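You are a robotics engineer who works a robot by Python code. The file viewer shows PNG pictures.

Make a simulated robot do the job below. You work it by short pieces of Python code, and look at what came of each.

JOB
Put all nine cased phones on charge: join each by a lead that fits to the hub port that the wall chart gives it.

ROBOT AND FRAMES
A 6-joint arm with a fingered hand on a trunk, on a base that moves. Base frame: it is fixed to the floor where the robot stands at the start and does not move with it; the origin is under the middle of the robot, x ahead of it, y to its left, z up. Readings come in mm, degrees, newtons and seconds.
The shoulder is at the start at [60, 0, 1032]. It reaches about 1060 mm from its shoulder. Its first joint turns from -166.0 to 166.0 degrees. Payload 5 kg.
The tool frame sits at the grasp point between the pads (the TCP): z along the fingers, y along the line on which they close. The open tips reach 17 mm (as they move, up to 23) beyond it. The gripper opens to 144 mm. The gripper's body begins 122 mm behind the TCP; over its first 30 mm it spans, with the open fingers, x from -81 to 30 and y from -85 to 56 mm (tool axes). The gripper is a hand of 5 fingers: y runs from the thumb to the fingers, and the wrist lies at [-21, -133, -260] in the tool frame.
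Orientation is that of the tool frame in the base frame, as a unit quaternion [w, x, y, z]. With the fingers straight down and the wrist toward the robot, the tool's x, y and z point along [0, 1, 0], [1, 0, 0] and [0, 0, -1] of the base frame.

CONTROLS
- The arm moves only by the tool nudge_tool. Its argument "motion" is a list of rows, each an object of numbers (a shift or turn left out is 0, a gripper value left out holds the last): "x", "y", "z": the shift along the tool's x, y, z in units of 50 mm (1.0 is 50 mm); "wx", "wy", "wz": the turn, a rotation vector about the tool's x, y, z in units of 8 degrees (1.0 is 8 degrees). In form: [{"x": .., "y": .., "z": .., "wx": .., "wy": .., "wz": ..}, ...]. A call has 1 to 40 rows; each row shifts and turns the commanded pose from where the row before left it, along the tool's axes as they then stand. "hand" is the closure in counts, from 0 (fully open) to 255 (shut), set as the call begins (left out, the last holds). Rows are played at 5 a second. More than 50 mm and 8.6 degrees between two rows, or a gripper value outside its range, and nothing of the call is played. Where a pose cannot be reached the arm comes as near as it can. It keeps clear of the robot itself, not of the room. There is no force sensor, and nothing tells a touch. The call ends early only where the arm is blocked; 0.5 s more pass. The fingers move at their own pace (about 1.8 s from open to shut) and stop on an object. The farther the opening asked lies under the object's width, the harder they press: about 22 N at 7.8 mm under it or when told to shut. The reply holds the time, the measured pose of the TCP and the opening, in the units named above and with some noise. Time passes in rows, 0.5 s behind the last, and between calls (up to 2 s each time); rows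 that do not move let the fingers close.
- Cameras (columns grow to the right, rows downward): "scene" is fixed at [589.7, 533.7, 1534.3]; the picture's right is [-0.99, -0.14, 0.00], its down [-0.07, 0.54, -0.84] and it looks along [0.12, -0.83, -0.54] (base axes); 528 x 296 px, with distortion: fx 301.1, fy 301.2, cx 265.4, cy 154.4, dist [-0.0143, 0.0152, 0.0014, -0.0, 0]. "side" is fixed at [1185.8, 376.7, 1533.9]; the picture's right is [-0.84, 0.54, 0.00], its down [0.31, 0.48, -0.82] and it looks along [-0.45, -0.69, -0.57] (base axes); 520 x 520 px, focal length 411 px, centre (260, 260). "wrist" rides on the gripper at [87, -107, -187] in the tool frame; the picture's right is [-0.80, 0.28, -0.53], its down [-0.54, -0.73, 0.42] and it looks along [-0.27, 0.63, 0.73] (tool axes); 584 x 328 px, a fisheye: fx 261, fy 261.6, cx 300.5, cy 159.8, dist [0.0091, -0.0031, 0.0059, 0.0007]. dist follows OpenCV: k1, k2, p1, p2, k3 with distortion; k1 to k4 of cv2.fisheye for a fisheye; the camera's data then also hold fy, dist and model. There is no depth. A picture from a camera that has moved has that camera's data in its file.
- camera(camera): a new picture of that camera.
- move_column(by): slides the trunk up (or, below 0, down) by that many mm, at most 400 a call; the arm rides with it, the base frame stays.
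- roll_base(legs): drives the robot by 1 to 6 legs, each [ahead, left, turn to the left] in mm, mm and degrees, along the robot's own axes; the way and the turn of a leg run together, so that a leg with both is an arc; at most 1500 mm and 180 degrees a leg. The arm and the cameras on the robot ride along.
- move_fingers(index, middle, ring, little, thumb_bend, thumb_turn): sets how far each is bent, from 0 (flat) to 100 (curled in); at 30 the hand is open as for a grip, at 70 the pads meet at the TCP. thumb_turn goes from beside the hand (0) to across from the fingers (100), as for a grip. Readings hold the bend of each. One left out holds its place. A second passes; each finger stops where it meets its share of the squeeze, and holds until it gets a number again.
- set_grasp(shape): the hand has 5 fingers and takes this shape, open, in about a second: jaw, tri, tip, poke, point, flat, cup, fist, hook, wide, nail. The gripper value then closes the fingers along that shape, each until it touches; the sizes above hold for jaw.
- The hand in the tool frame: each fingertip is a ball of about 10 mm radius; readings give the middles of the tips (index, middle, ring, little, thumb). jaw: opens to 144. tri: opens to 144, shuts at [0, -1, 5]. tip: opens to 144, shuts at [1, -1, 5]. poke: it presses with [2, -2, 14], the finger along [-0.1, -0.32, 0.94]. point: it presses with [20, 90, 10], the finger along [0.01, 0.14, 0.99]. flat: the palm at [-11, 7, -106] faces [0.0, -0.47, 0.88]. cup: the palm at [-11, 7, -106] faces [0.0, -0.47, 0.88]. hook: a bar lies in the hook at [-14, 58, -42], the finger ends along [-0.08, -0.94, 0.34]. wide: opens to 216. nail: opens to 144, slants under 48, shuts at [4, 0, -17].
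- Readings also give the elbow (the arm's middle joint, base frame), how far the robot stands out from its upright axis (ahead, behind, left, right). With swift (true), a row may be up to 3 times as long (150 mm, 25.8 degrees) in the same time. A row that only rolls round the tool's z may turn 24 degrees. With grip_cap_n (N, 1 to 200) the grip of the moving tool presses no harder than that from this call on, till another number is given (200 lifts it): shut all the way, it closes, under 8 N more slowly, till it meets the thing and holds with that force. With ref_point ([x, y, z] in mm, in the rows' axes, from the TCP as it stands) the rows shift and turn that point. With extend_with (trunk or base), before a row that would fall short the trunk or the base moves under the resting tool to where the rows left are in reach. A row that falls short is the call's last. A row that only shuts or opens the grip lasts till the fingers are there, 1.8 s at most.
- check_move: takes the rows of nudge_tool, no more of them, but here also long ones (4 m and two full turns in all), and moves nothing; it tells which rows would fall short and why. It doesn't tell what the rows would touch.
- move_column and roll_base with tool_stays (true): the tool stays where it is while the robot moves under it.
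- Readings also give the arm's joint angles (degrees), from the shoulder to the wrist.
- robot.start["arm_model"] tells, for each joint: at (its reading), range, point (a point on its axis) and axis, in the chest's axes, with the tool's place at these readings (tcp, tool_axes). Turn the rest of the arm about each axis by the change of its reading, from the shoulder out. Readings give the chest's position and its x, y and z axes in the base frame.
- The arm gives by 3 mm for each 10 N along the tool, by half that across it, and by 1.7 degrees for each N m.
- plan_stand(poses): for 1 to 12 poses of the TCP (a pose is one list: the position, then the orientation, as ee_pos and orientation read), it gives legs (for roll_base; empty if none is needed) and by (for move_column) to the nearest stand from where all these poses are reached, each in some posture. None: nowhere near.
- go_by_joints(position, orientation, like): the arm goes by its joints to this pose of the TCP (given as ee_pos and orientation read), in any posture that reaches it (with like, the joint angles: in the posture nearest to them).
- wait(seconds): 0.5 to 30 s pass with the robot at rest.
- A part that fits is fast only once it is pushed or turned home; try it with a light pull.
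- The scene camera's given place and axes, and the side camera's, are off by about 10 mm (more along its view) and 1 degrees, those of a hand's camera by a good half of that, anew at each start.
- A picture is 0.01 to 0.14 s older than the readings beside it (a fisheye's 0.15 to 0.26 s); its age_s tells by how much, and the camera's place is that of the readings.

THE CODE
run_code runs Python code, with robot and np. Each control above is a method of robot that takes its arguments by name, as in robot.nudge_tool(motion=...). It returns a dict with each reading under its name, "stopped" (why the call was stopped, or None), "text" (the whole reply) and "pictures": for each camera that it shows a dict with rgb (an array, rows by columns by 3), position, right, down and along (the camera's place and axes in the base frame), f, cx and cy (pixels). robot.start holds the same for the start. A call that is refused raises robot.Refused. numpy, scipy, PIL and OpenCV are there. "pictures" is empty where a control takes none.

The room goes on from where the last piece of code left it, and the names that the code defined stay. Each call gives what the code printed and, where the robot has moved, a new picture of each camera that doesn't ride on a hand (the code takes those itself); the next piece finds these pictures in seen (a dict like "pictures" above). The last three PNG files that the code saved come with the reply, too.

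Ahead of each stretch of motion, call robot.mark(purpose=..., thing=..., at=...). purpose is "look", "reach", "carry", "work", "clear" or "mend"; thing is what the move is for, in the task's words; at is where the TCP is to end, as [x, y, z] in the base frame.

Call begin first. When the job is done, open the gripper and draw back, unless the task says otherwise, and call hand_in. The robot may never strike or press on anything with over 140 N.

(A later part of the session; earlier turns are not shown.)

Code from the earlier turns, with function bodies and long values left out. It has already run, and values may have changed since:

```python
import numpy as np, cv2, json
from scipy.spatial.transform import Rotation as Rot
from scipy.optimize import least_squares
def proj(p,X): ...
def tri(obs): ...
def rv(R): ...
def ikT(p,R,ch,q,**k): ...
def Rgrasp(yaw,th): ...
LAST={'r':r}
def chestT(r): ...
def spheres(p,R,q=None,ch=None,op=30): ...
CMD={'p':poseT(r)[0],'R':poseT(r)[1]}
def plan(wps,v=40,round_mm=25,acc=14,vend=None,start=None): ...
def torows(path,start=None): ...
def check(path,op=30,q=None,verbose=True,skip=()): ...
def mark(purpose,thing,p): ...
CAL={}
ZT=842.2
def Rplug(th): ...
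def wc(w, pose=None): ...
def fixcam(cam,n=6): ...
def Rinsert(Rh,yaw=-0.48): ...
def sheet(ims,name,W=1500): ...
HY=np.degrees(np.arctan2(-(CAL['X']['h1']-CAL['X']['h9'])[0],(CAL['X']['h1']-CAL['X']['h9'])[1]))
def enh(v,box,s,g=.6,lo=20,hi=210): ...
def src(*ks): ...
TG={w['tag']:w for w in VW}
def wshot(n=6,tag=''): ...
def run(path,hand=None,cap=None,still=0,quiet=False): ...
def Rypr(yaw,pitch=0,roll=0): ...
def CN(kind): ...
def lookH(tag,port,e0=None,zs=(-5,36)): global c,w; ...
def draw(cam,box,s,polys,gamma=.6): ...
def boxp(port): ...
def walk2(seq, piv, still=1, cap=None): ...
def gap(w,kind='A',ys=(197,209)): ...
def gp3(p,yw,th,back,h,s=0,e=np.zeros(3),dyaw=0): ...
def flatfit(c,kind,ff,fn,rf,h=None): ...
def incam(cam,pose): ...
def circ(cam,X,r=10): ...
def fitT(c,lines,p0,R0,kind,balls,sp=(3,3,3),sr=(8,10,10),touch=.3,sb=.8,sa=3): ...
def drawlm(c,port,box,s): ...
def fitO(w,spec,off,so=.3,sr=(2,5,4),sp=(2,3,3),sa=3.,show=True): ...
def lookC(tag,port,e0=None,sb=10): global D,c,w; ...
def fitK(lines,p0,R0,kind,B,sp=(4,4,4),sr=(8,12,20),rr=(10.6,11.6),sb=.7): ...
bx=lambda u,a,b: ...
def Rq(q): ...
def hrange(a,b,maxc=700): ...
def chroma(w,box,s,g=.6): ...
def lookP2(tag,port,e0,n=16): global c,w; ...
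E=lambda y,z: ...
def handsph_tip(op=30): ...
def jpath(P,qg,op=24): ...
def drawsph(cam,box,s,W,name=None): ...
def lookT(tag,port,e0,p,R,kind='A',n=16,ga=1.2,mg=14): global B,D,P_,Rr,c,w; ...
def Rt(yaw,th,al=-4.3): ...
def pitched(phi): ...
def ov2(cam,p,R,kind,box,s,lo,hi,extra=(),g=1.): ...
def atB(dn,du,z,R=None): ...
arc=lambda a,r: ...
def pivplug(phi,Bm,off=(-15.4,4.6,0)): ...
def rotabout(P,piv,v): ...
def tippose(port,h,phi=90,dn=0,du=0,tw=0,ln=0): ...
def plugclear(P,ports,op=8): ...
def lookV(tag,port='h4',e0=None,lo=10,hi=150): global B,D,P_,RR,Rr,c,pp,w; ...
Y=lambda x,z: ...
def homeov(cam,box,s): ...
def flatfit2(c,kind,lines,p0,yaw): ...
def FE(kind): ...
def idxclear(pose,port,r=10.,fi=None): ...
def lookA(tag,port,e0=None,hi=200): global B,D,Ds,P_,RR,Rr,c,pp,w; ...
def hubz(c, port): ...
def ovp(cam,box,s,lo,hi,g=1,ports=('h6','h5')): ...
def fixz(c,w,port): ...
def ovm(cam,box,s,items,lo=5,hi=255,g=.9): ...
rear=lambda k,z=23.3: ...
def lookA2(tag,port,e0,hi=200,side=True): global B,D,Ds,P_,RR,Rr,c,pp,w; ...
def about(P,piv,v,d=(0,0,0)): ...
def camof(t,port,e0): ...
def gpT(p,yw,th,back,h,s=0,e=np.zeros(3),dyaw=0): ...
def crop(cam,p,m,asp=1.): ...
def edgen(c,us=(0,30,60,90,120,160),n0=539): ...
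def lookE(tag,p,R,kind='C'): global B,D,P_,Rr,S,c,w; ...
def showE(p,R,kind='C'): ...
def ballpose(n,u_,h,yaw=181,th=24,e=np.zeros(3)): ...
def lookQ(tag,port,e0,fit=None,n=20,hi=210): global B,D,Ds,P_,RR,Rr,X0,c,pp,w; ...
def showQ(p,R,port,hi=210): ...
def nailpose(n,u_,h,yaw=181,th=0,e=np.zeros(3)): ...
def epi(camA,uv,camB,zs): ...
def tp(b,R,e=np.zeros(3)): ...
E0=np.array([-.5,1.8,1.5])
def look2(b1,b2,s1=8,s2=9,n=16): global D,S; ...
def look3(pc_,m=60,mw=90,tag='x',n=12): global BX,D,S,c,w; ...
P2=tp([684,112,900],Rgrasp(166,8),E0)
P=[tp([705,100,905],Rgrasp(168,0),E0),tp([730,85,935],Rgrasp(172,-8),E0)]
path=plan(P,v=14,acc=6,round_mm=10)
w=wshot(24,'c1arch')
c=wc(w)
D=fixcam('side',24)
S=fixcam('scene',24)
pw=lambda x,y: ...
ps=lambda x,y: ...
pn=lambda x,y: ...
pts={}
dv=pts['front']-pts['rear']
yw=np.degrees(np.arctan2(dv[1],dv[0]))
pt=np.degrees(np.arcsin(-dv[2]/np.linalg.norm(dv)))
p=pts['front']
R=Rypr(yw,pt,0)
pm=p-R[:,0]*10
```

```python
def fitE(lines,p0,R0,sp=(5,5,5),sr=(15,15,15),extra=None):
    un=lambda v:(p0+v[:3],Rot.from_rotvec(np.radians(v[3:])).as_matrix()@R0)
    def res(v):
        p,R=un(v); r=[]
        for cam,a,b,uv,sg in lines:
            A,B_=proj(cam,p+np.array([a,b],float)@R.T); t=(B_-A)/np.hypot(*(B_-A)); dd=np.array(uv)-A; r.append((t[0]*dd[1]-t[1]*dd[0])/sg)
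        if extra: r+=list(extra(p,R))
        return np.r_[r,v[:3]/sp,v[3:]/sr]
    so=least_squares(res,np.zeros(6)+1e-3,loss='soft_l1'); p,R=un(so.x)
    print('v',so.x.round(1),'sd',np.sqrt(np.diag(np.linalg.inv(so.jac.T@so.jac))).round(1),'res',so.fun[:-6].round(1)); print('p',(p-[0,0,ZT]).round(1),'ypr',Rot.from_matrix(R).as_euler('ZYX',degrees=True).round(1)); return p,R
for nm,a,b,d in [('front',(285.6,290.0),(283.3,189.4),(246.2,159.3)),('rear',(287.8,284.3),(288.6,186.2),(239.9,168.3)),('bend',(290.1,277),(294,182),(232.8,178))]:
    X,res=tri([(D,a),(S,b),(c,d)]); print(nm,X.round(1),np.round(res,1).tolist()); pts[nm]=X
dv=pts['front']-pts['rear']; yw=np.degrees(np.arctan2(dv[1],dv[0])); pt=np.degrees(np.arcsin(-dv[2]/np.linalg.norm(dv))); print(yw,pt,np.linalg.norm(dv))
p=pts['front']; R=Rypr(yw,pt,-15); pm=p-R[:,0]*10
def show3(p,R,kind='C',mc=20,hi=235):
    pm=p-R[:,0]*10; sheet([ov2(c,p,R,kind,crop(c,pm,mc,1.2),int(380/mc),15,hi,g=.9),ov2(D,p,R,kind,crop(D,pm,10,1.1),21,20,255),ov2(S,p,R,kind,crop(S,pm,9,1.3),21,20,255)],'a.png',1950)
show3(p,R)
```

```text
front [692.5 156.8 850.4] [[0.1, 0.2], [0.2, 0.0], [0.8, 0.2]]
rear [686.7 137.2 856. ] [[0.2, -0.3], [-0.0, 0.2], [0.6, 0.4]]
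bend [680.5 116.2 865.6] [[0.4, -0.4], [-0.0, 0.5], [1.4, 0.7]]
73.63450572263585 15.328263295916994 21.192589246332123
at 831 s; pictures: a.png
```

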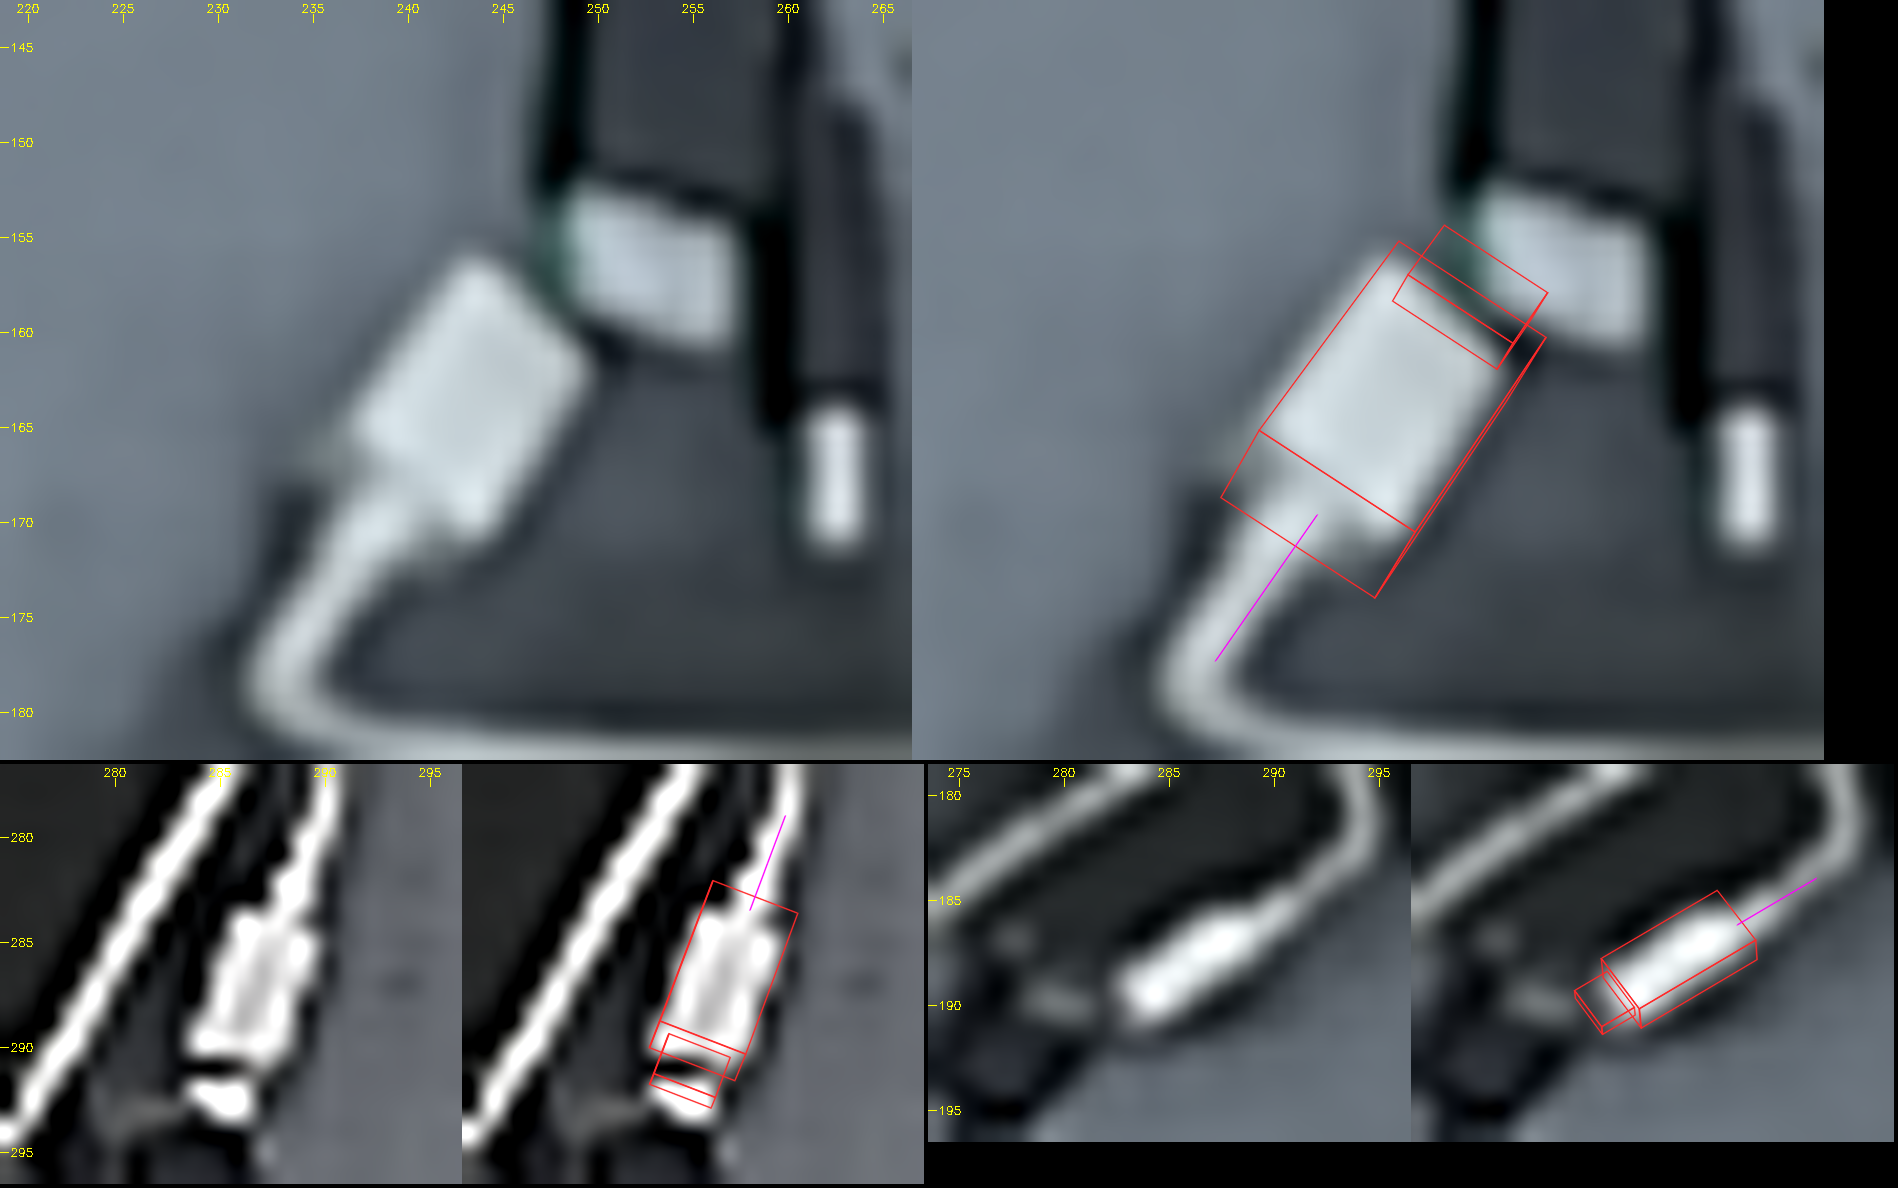

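```python
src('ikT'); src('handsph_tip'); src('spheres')
print([ (j['at'],j['range']) for j in robot.start['arm_model']['joints']] if 'joints' in robot.start['arm_model'] else robot.start['arm_model'])
ch=chestT(LAST['r']); print(ch[0])
pC=pts['front'].copy(); RC=Rypr(74,15,0)
bp=pC-RC[:,0]*15
for th in (5,15,25):
    P=tp(bp,Rgrasp(74,th),E0)
    for q0 in ([55,0,125,-160,-44,150],[55,0,125,-20,44,15]):
        q,e_,_=ikT(*P,ch,np.array(q0,float)); print(th,q.round(0),round(e_,1))
for th in (25,35,45):
    R=Rinsert(Rplug(th),HY); P=tp(CAL['X']['orange']+[0,0,22],R,E0)
    for q0 in ([60,20,100,-110,-70,20],[60,20,100,70,70,-160],[60,20,100,70,70,160]):
        q,e_,_=ikT(*P,ch,np.array(q0,float)); print('ins',th,q.round(0),round(e_,1))
```

```text
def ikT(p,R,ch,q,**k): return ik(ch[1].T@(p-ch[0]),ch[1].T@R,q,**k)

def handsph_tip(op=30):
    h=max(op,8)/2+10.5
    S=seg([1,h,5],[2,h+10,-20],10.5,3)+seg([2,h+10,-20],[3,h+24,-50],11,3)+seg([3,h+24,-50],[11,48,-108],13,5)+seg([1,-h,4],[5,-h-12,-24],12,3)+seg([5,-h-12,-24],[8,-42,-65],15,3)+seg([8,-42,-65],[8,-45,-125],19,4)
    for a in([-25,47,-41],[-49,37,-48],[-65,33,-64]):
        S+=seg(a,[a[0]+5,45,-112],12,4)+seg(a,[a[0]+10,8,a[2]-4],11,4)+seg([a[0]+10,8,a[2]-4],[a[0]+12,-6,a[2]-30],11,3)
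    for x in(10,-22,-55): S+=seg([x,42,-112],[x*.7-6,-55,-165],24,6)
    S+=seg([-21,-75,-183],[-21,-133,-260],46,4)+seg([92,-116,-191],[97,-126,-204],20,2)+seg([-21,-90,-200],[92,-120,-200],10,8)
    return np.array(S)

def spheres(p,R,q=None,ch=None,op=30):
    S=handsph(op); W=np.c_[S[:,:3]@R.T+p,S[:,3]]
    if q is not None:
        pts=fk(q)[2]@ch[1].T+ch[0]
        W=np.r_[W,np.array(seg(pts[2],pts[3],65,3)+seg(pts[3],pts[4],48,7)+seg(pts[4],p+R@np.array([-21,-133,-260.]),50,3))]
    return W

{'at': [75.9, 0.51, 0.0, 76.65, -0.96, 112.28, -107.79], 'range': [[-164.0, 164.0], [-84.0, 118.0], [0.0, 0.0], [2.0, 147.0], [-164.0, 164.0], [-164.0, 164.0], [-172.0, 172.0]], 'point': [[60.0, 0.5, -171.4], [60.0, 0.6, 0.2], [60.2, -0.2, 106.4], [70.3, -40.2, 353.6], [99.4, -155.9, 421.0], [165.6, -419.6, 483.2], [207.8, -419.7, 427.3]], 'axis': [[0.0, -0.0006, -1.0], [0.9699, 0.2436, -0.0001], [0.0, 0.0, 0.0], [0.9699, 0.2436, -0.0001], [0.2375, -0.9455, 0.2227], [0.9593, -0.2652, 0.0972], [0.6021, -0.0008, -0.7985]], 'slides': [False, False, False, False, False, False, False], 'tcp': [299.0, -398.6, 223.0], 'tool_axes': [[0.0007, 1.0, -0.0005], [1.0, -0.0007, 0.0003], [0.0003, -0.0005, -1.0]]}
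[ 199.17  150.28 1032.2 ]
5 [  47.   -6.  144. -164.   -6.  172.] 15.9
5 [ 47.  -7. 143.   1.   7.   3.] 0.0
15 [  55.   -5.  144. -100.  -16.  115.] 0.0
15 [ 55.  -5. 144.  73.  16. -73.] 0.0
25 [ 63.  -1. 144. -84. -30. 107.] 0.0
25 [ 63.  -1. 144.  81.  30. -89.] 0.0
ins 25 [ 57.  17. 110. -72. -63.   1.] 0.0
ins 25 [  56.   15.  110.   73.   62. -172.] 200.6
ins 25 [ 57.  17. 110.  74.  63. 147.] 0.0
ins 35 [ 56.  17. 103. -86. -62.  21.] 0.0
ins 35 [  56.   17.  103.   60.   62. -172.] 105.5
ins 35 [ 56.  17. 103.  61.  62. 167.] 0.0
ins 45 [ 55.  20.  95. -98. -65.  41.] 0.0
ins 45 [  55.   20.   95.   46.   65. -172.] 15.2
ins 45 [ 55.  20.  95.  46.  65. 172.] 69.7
at 831 s; pictures: none, as the robot has not moved
```

```python
def grid(cam,box,s,lo=10,hi=235,g=.8,step=10,curves=(),pts=()):
    im=enh(cam,box,s,g=g,lo=lo,hi=hi).copy(); T=lambda P:np.round(((proj(cam,P)-box[:2]+.5)*s-.5)*16).astype(np.int32)
    for u in range(box[0]//step*step+step,box[2],step): cv2.putText(im,str(u),(int((u-box[0]+.5)*s)-12,12),0,.38,(255,255,0),1); cv2.line(im,(int((u-box[0]+.5)*s),14),(int((u-box[0]+.5)*s),22),(255,255,0),1)
    for v in range(box[1]//step*step+step,box[3],step): cv2.putText(im,str(v),(10,int((v-box[1]+.5)*s)+4),0,.38,(255,255,0),1); cv2.line(im,(0,int((v-box[1]+.5)*s)),(8,int((v-box[1]+.5)*s)),(255,255,0),1)
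    for f in curves: cv2.polylines(im,[T(np.array(f,float))],False,(255,40,40),1,cv2.LINE_AA,4)
    for f in pts: cv2.circle(im,tuple(int(a) for a in T(np.array(f,float))[0]),48,(40,255,40),1,cv2.LINE_AA,4)
    return im
sheet([grid(c,(220,130,340,200),12),grid(D,(240,258,300,302),15,step=5),grid(S,(255,160,305,198),17,step=5)],'a.png',1960)
```

```text
at 831 s; pictures: a.png
```

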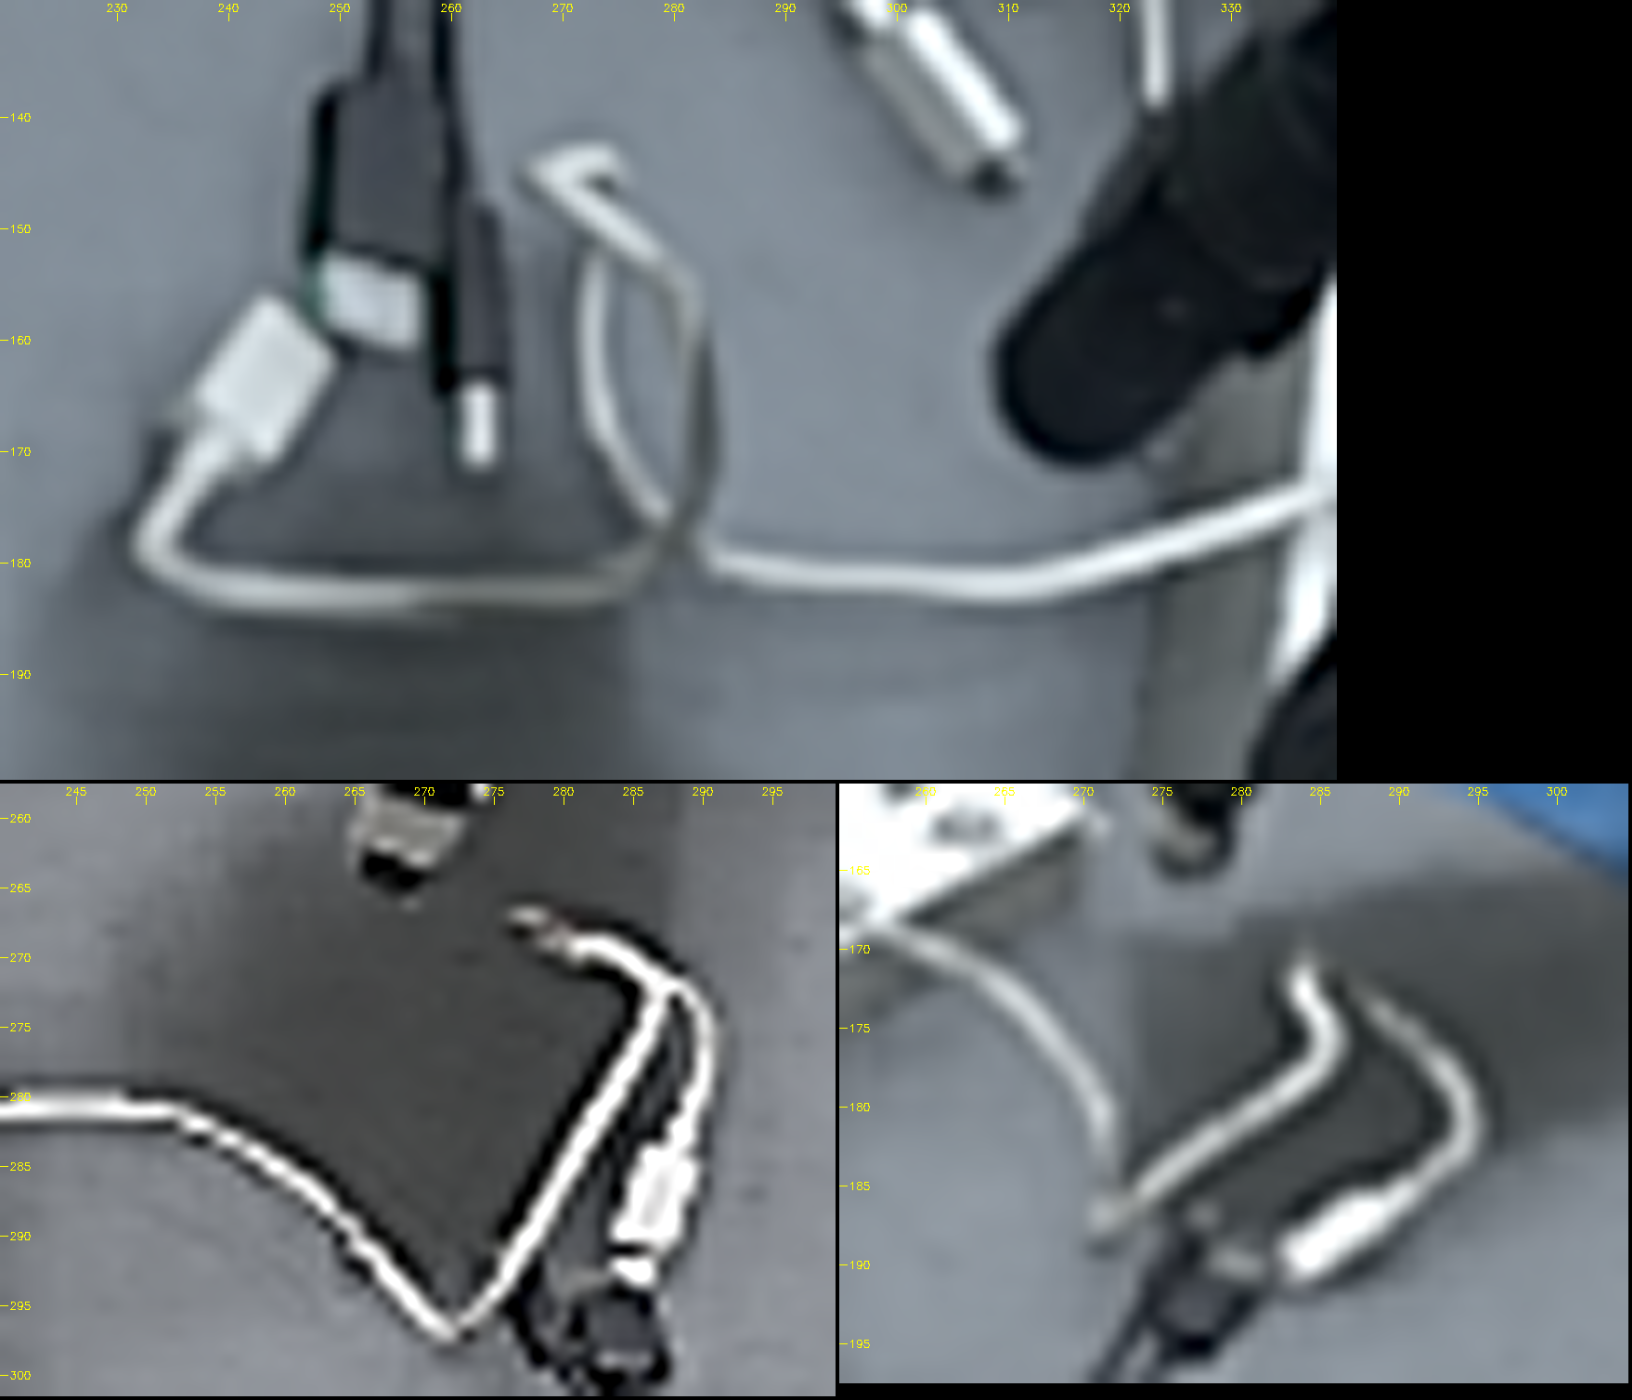

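```python
from scipy.interpolate import splprep,splev
cw=[(238,170),(235,174),(232.8,178),(235,181),(241,182.6),(252,183),(265,182.8),(274,182),(279,179),(282,173),(282.3,165),(281.3,157),(278,152.5),(273,148.5),(269,145.2),(271,143.7),(274,144),(273.4,152),(272.6,160),(274,169),(278,175.5),(284,179.5),(295,181),(311,181.8),(325,177.6),(338,173.6)]
cd=[(288.5,282),(290,277),(289.5,273.5),(287.5,271.7),(284,269.8),(280,269),(277,267.2),(280.5,268.6),(284,269.4),(287,272.5),(285.5,277),(281.5,284),(277,292),(274,295.5),(271.5,297),(268,293.5),(263,287.7),(258,284),(252,281.2),(242,280.9)]
cs=[(290,185.5),(293,183.5),(294.2,181),(293,178),(290,174.5),(287,172),(284.5,170.5),(283.7,172),(285.3,175.5),(285,177.3),(280,181),(275,185),(271.2,187.3),(271.4,183),(271,179.5),(268,175),(264,171.5),(258,169)]
def polyd(P,uv):
    P=np.array(P,float); a,b=P[:-1],P[1:]; t=np.clip(((uv[:,None]-a)*(b-a)).sum(2)/((b-a)**2).sum(1),0,1); return np.linalg.norm(uv[:,None]-(a+t[...,None]*(b-a)),axis=2).min(1)
K0=np.array([[685,130,858],[680,115,866],[690,103,880],[710,105,893],[715,125,905],[700,150,905],[705,175,885],[722,198,860],[735,190,850],[745,165,860],[775,148,875],[815,150,882.]])
def curve(K,n=80): return np.array(splev(np.linspace(0,1,n),splprep(K.T,s=0,u=np.linspace(0,1,len(K)))[0])).T
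def res(v):
    K=v.reshape(-1,3); C_=curve(K); r=[]
    for cam,P in((c,cw),(D,cd),(S,cs)):
        uv=proj(cam,C_); r+=list(polyd(P,uv)*.5)+list(polyd(uv,np.array(P,float)))
    return np.r_[r,(K-K0).ravel()/25]
so=least_squares(res,K0.ravel(),loss='soft_l1',max_nfev=80); KA=so.x.reshape(-1,3); ARCH=curve(KA,160); print(KA.round(0).tolist(),so.cost)
sheet([grid(c,(220,130,340,200),8,curves=[ARCH]),grid(D,(240,258,300,302),11,step=5,curves=[ARCH]),grid(S,(255,160,305,198),12,step=5,curves=[ARCH])],'a.png',1960)
def archclear(P,op,A=None,e=E0):
    A=ARCH[12:] if A is None else A
    W=spheres(P[0]+e,P[1],None,None,op); d=np.linalg.norm(W[:,None,:3]-A,axis=2)-W[:,3:4]-1.8; i,j=np.unravel_index(d.argmin(),d.shape); return round(d.min(),1),int(i),A[j].round(0).tolist()
for th in (-5,5,15,25,35):
    print(th,[archclear(tp(bp,Rgrasp(74,th),E0),op) for op in(12,22,30)])
```

```text
[[684.0, 132.0, 858.0], [687.0, 111.0, 875.0], [711.0, 119.0, 895.0], [718.0, 126.0, 902.0], [711.0, 127.0, 902.0], [694.0, 150.0, 905.0], [705.0, 173.0, 884.0], [724.0, 189.0, 857.0], [739.0, 180.0, 857.0], [748.0, 161.0, 852.0], [770.0, 158.0, 871.0], [806.0, 183.0, 896.0]] 20.42540642183277
-5 [(np.float64(-5.4), 27, [710.0, 128.0, 902.0]), (np.float64(-5.4), 27, [710.0, 128.0, 902.0]), (np.float64(-5.4), 27, [710.0, 128.0, 902.0])]
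5 [(np.float64(-2.9), 4, [718.0, 126.0, 902.0]), (np.float64(-2.4), 27, [708.0, 118.0, 893.0]), (np.float64(-2.4), 27, [708.0, 118.0, 893.0])]
15 [(np.float64(-5.9), 4, [716.0, 123.0, 899.0]), (np.float64(-3.1), 4, [717.0, 124.0, 900.0]), (np.float64(-1.3), 27, [704.0, 115.0, 889.0])]
25 [(np.float64(-5.9), 4, [712.0, 120.0, 896.0]), (np.float64(-2.0), 4, [714.0, 121.0, 897.0]), (np.float64(1.3), 27, [698.0, 113.0, 885.0])]
35 [(np.float64(-2.9), 4, [708.0, 118.0, 893.0]), (np.float64(1.1), 4, [711.0, 119.0, 895.0]), (np.float64(1.8), 28, [691.0, 112.0, 879.0])]
at 831 s; pictures: a.png
```

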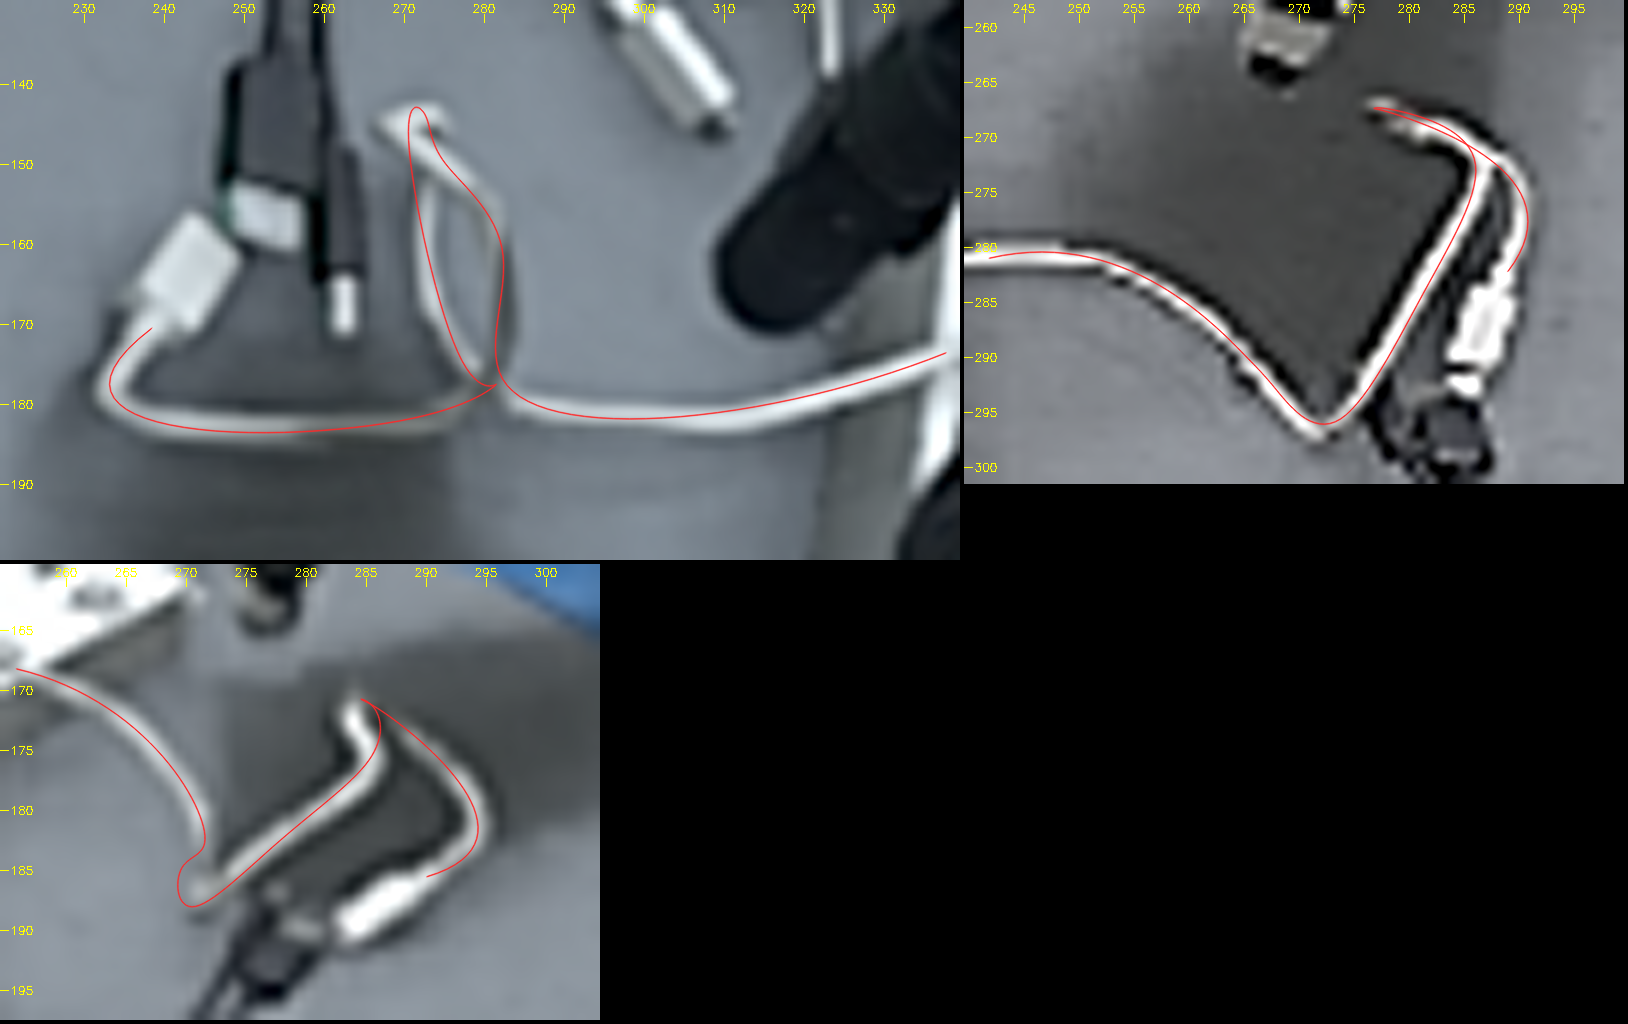

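```python
bp=pC-RC[:,0]*15.5; Rg=Rgrasp(74,22)
P=[tp([712,105,960],Rgrasp(135,12),E0),tp(bp+[0,-8,88],Rgrasp(82,22),E0),tp(bp+[0,-4,40],Rg,E0)]
path=plan(P,v=42,acc=12,round_mm=25); e_,wo,qs=check(path,op=84)
print([archclear(p_,84)[0] for p_ in path]); print(qs[:,3:].round(0).tolist())
full=path+plan([tp(bp,Rg,E0)],v=20,start=path[-1]); print([archclear(p_,84)[0] for p_ in full[len(path):]]); rr_=robot.check_move(motion=torows(full))['text']; print(rr_[:200])
assert 'every row' in rr_ and min(archclear(p_,84)[0] for p_ in path)>2
mark('reach','phone plug of the orange phone\'s lead',tp(bp,Rg,E0)[0]); run(path,hand=108,still=2)
w=wshot(16,'c1pre'); c=wc(w); D=fixcam('side',16); S=fixcam('scene',16); R=Rypr(74,15,5); show3(pC,R,mc=26)
```

```text
rows 17 ikerr 0.0 qend [  62.   -8.  142. -104.  -28.  127.] qmin [  62.  -10.  104. -115.  -86.   79.] qmax [  67.   15.  142. -104.  -28.  134.] dq [2. 3. 4. 4. 7. 6.]
  clear {'table': (39.7, 11, 16)}
[np.float64(29.4), np.float64(32.9), np.float64(37.8), np.float64(43.1), np.float64(47.8), np.float64(51.9), np.float64(55.1), np.float64(54.7), np.float64(53.0), np.float64(50.8), np.float64(48.1), np.float64(44.9), np.float64(41.2), np.float64(36.8), np.float64(23.3), np.float64(10.2), np.float64(10.5)]
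[[-115.0, -86.0, 79.0], [-115.0, -85.0, 82.0], [-115.0, -85.0, 88.0], [-115.0, -84.0, 94.0], [-114.0, -83.0, 101.0], [-115.0, -81.0, 107.0], [-115.0, -80.0, 113.0], [-114.0, -76.0, 116.0], [-114.0, -71.0, 118.0], [-113.0, -66.0, 121.0], [-112.0, -61.0, 123.0], [-112.0, -56.0, 126.0], [-112.0, -50.0, 130.0], [-113.0, -45.0, 134.0], [-112.0, -38.0, 134.0], [-107.0, -31.0, 130.0], [-104.0, -28.0, 127.0]]
[np.float64(14.6), np.float64(8.7), np.float64(0.8)]
every row is in reach
fingertips at the last pose, as now bent (base frame): [[669.0, -358.0, 852.0], [599.0, -327.0, 915.0], [575.0, -339.0, 918.0], [559.0, -348.0, 920.0], [593.0, -257.0, 853.0]]
t 834.8 at [688.92 132.49 897.7 ] err [-0.21 -1.46  0.46] rot [-0.19 -0.04  0.13] w 85.3 tips [0.1, 50.9, 6.5] [-0.6, -52.8, 4.2] q [  62.   -8.  142. -105.  -28.  127.] cz 1032.0
at 835 s; pictures: scene, side, a.png
```

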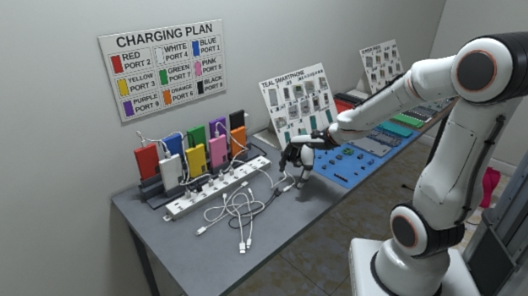

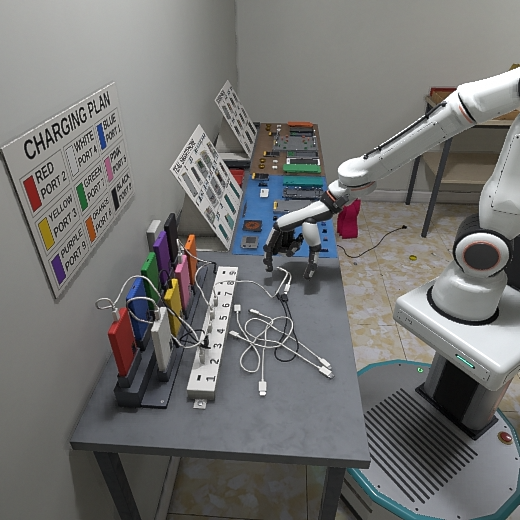

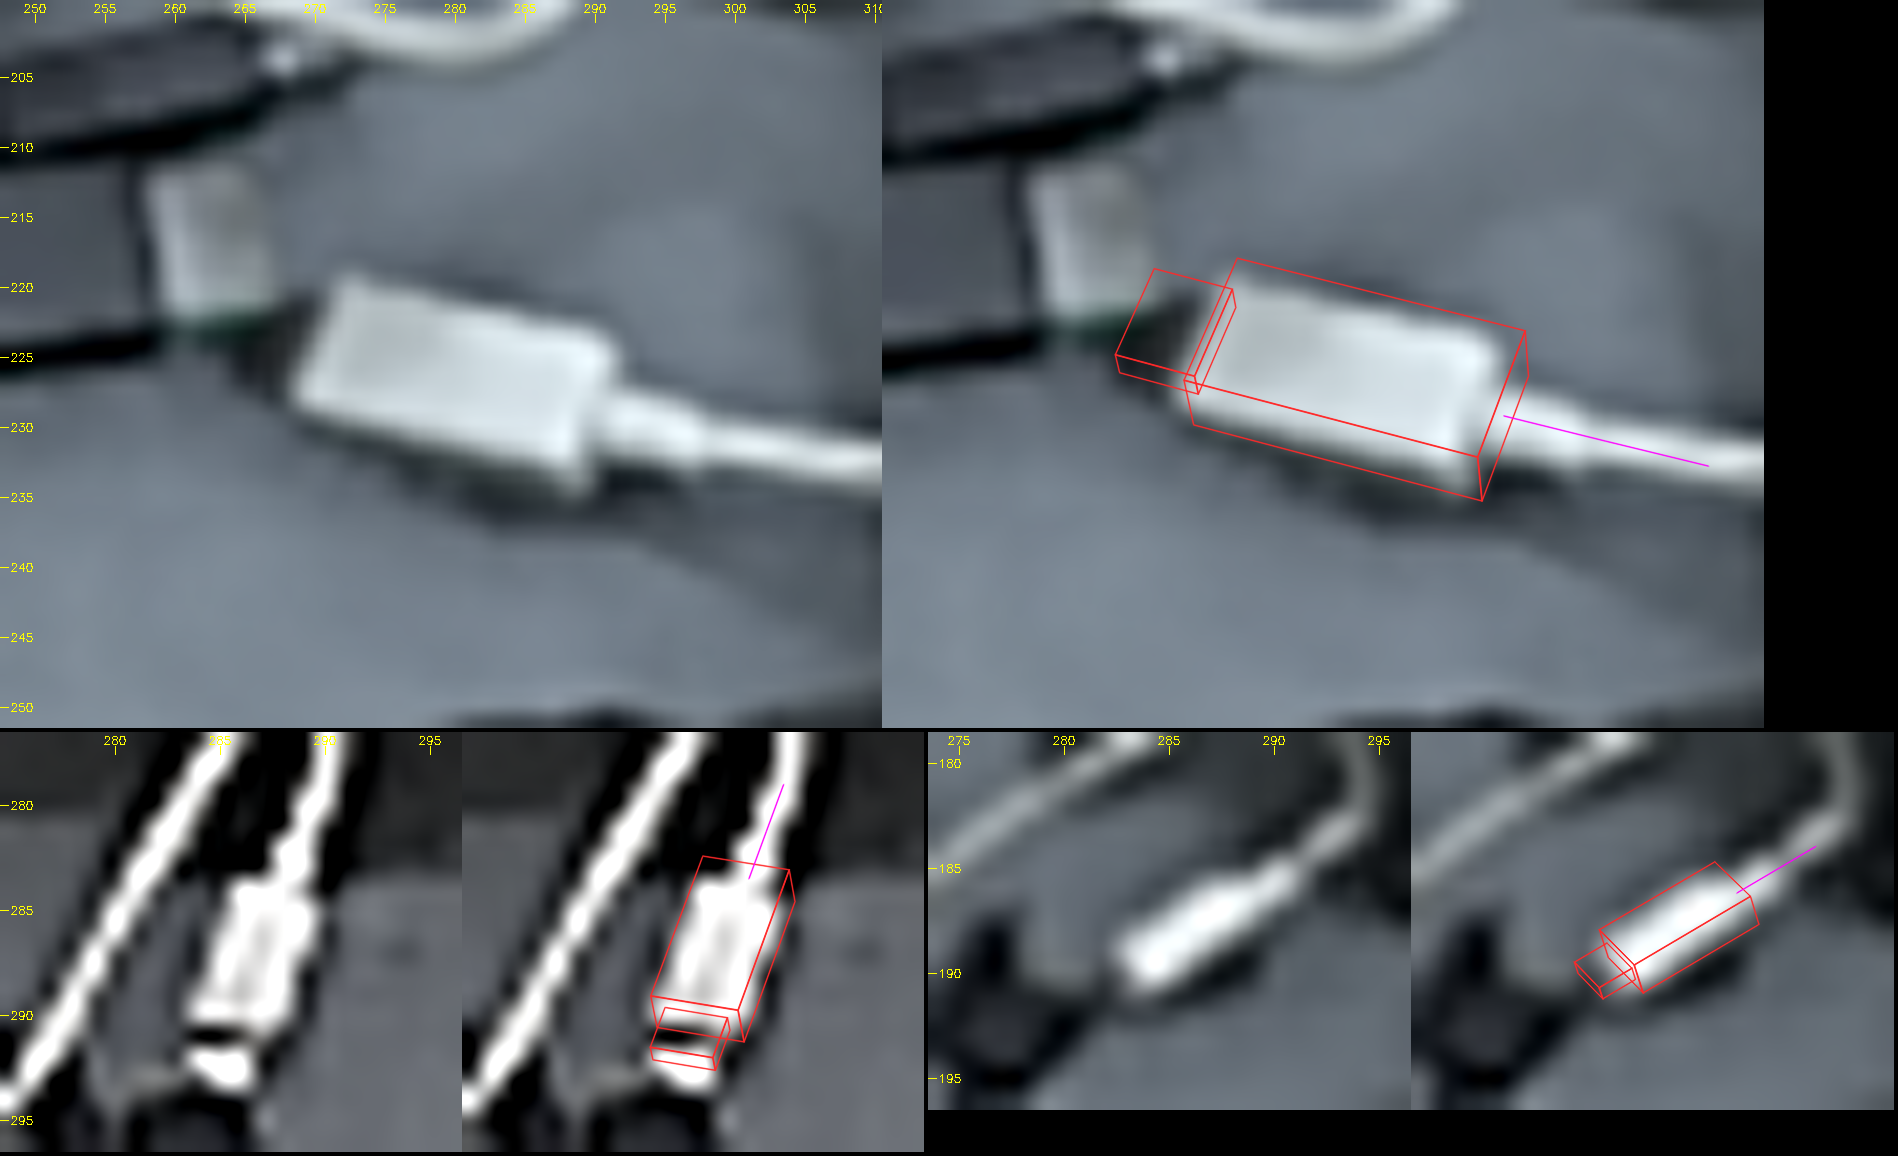

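```python
c1_=wc(TG['c1arch']); Lc,Wc,Hc=23.2,5.8,3.25
EX=lambda y,z:((0,y,z),(-Lc,y,z)); EY=lambda x,z:((x,-Wc,z),(x,Wc,z)); AX=((-Lc,0,0),(-Lc-8,0,0))
L=[(c,*EY(-.3,Hc-.3),(271.6,220.5),.4),(c,*EY(-.3,Hc-.3),(268.7,227),.4),(c,*EX(-Wc+.4,Hc-.4),(275,219.7),.4),(c,*EX(-Wc+.4,Hc-.4),(289,222.5),.4),
   (c,*EX(Wc-.2,Hc-1.),(271,229.2),.5),(c,*EX(Wc-.2,Hc-1.),(286,233.2),.5),(c,*EY(-Lc+.2,Hc-.8),(291.7,225),.5),(c,*EY(-Lc+.2,Hc-.8),(289.2,232),.5),(c,*AX,(292,229.1),.4),(c,*AX,(297,230.2),.4),
   (c1_,*EY(-.3,Hc-.3),(244.5,156.4),.4),(c1_,*EY(-.3,Hc-.3),(249.2,160.8),.4),(c1_,*EX(Wc-.3,Hc-.6),(242,156.8),.4),(c1_,*EX(Wc-.3,Hc-.6),(237.2,164),.4),(c1_,*EX(-Wc+.2,Hc-1),(249.2,163.3),.4),(c1_,*EX(-Wc+.2,Hc-1),(244.6,170.3),.4),
   (c1_,*EY(-Lc+.3,Hc-.6),(237.6,166.5),.5),(c1_,*EY(-Lc+.3,Hc-.6),(242.6,171),.5),(c1_,*AX,(238.8,169.6),.4),(c1_,*AX,(236.6,172.7),.4),
   (D,*EY(0,Hc-1),(284.2,290.2),.3),(D,*EY(0,Hc-1),(287.3,290.9),.3),(D,*EY(-Lc+.3,Hc-.3),(286.2,283.3),.4),(D,*EY(-Lc+.3,Hc-.3),(289.5,284.3),.4),(D,*AX,(288.4,282.3),.3),(D,(0,0,1.3),(6,0,1.3),(285.1,292.5),.3),(D,(6.5,-4,0),(6.5,4,0),(285.2,293.4),.5),
   (S,*AX,(290.2,185.4),.3),(S,*EX(0,Hc),(284,189.2),.4),(S,*EX(0,Hc),(287.5,186.8),.4)]
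pC,RC=fitE(L,pC,Rypr(74,15,5)); print('tip low',(pC+RC@[6.5,0,-1.3])[2]-ZT,'front low',(pC+RC@[0,0,-3.25])[2]-ZT,[round((pC-RC[:,0]*k)[2]-ZT,1) for k in(12,15,18,23.2)])
sheet([ov2(c,pC,RC,'C',crop(c,pC-RC[:,0]*10,14,1.6),19,15,235,g=.9),ov2(c1_,pC,RC,'C',crop(c1_,pC-RC[:,0]*10,14,1.),17,15,235,g=.9),ov2(D,pC,RC,'C',crop(D,pC-RC[:,0]*10,10,.9),22,20,255)],'a.png',1950)
```

```text
v [-0.   0.5 -2.8 -4.8 -9.1  3.3] sd [0.4 0.3 0.5 2.4 4.3 1.5] res [-0.3  1.2 -1.2 -2.2 -0.3  0.5 -0.1  0.5 -2.  -2.   0.2 -0.8  2.3  2.   0.2  0.7 -0.7 -1.3  1.6  2.  -0.1 -0.5  0.2  0.5 -1.   0.1  0.6 -1.1  0.3 -0.1]
p [692.5 157.3   5.3] ypr [74.4 17.1 -5.5]
tip low 2.1709390911979654 front low 2.2278896337778633 [np.float64(8.8), np.float64(9.7), np.float64(10.6), np.float64(12.1)]
at 835 s; pictures: a.png
```

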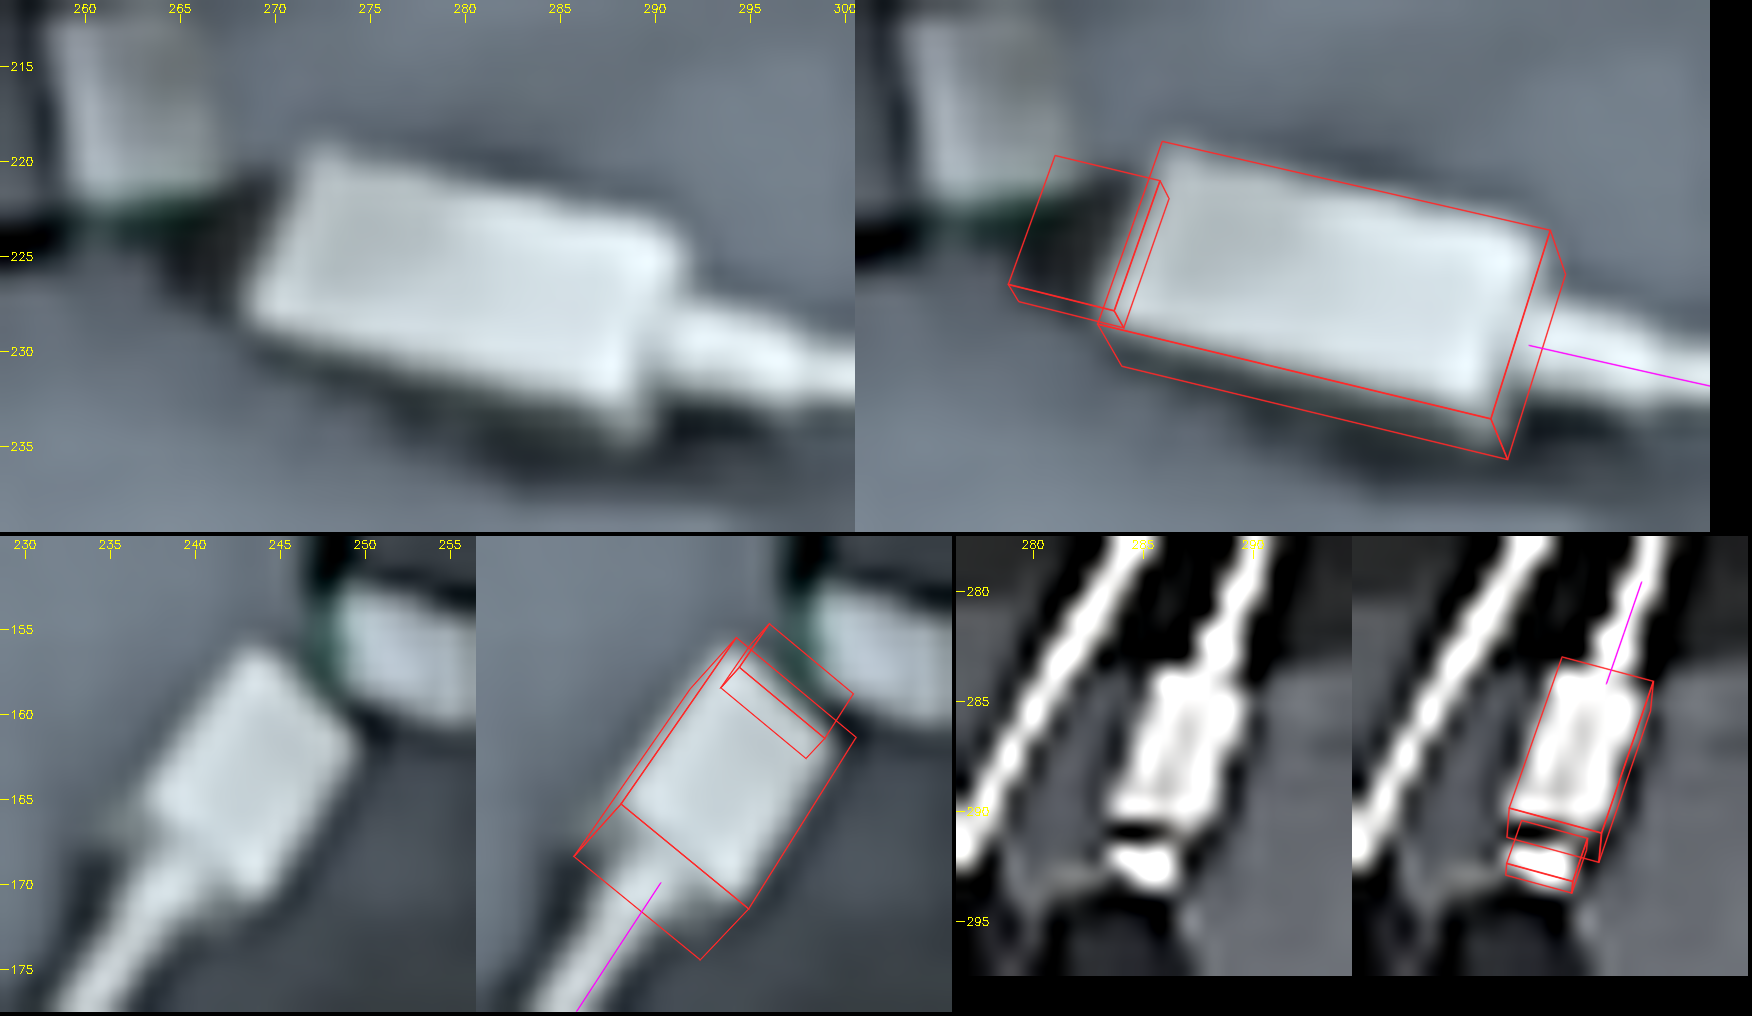

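```python
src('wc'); e1=c['pose'][0]-CMD['p']; print(e1,np.degrees(rv(c['pose'][1]@CMD['R'].T)))
bp=pC-RC[:,0]*18.0; bp[2]=ZT+12.5; Rg=Rgrasp(74.5,20)
e=np.array([e1[0],e1[1],e1[2]])
P=[tp(bp+[0,1,14],Rg,e),tp(bp,Rg,e)]; path=plan(P,v=12,acc=6,vend=4,round_mm=5); check(path,op=84); print([archclear(p_,84,e=e)[0] for p_ in path],archclear(P[-1],22,e=e),archclear(P[-1],12,e=e))
run(path,quiet=True); run([],hand=212,cap=6,still=3)
w=wshot(16,'c1g'); c=wc(w); P_,Rr=c['pose']; f=np.array(LAST['r']['fingertips']); B=f[[0,4]]@Rr.T+P_; D=fixcam('side',16); S=fixcam('scene',16)
print('balls z',B[:,2]-ZT,'in plug',((B-pC)@RC).round(1).tolist()); show3(pC,RC,mc=30)
```

```text
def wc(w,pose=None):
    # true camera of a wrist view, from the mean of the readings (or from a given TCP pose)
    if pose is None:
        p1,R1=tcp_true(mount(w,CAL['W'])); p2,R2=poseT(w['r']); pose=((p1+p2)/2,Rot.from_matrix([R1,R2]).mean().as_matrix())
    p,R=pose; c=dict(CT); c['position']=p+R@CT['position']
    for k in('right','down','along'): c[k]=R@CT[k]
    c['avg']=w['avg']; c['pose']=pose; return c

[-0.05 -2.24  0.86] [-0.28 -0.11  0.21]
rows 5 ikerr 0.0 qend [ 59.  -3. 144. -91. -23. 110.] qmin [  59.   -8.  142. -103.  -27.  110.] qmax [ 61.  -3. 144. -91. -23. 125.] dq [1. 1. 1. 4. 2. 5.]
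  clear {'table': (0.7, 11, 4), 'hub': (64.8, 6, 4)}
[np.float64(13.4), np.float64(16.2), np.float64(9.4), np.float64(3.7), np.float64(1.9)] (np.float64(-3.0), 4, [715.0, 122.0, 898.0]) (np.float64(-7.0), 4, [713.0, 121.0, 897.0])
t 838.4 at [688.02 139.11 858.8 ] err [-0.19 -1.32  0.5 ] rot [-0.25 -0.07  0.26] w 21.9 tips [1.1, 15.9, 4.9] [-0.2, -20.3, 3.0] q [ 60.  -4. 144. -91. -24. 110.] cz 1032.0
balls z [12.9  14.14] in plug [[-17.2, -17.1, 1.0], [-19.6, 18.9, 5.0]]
at 839 s; pictures: scene, side, a.png
```

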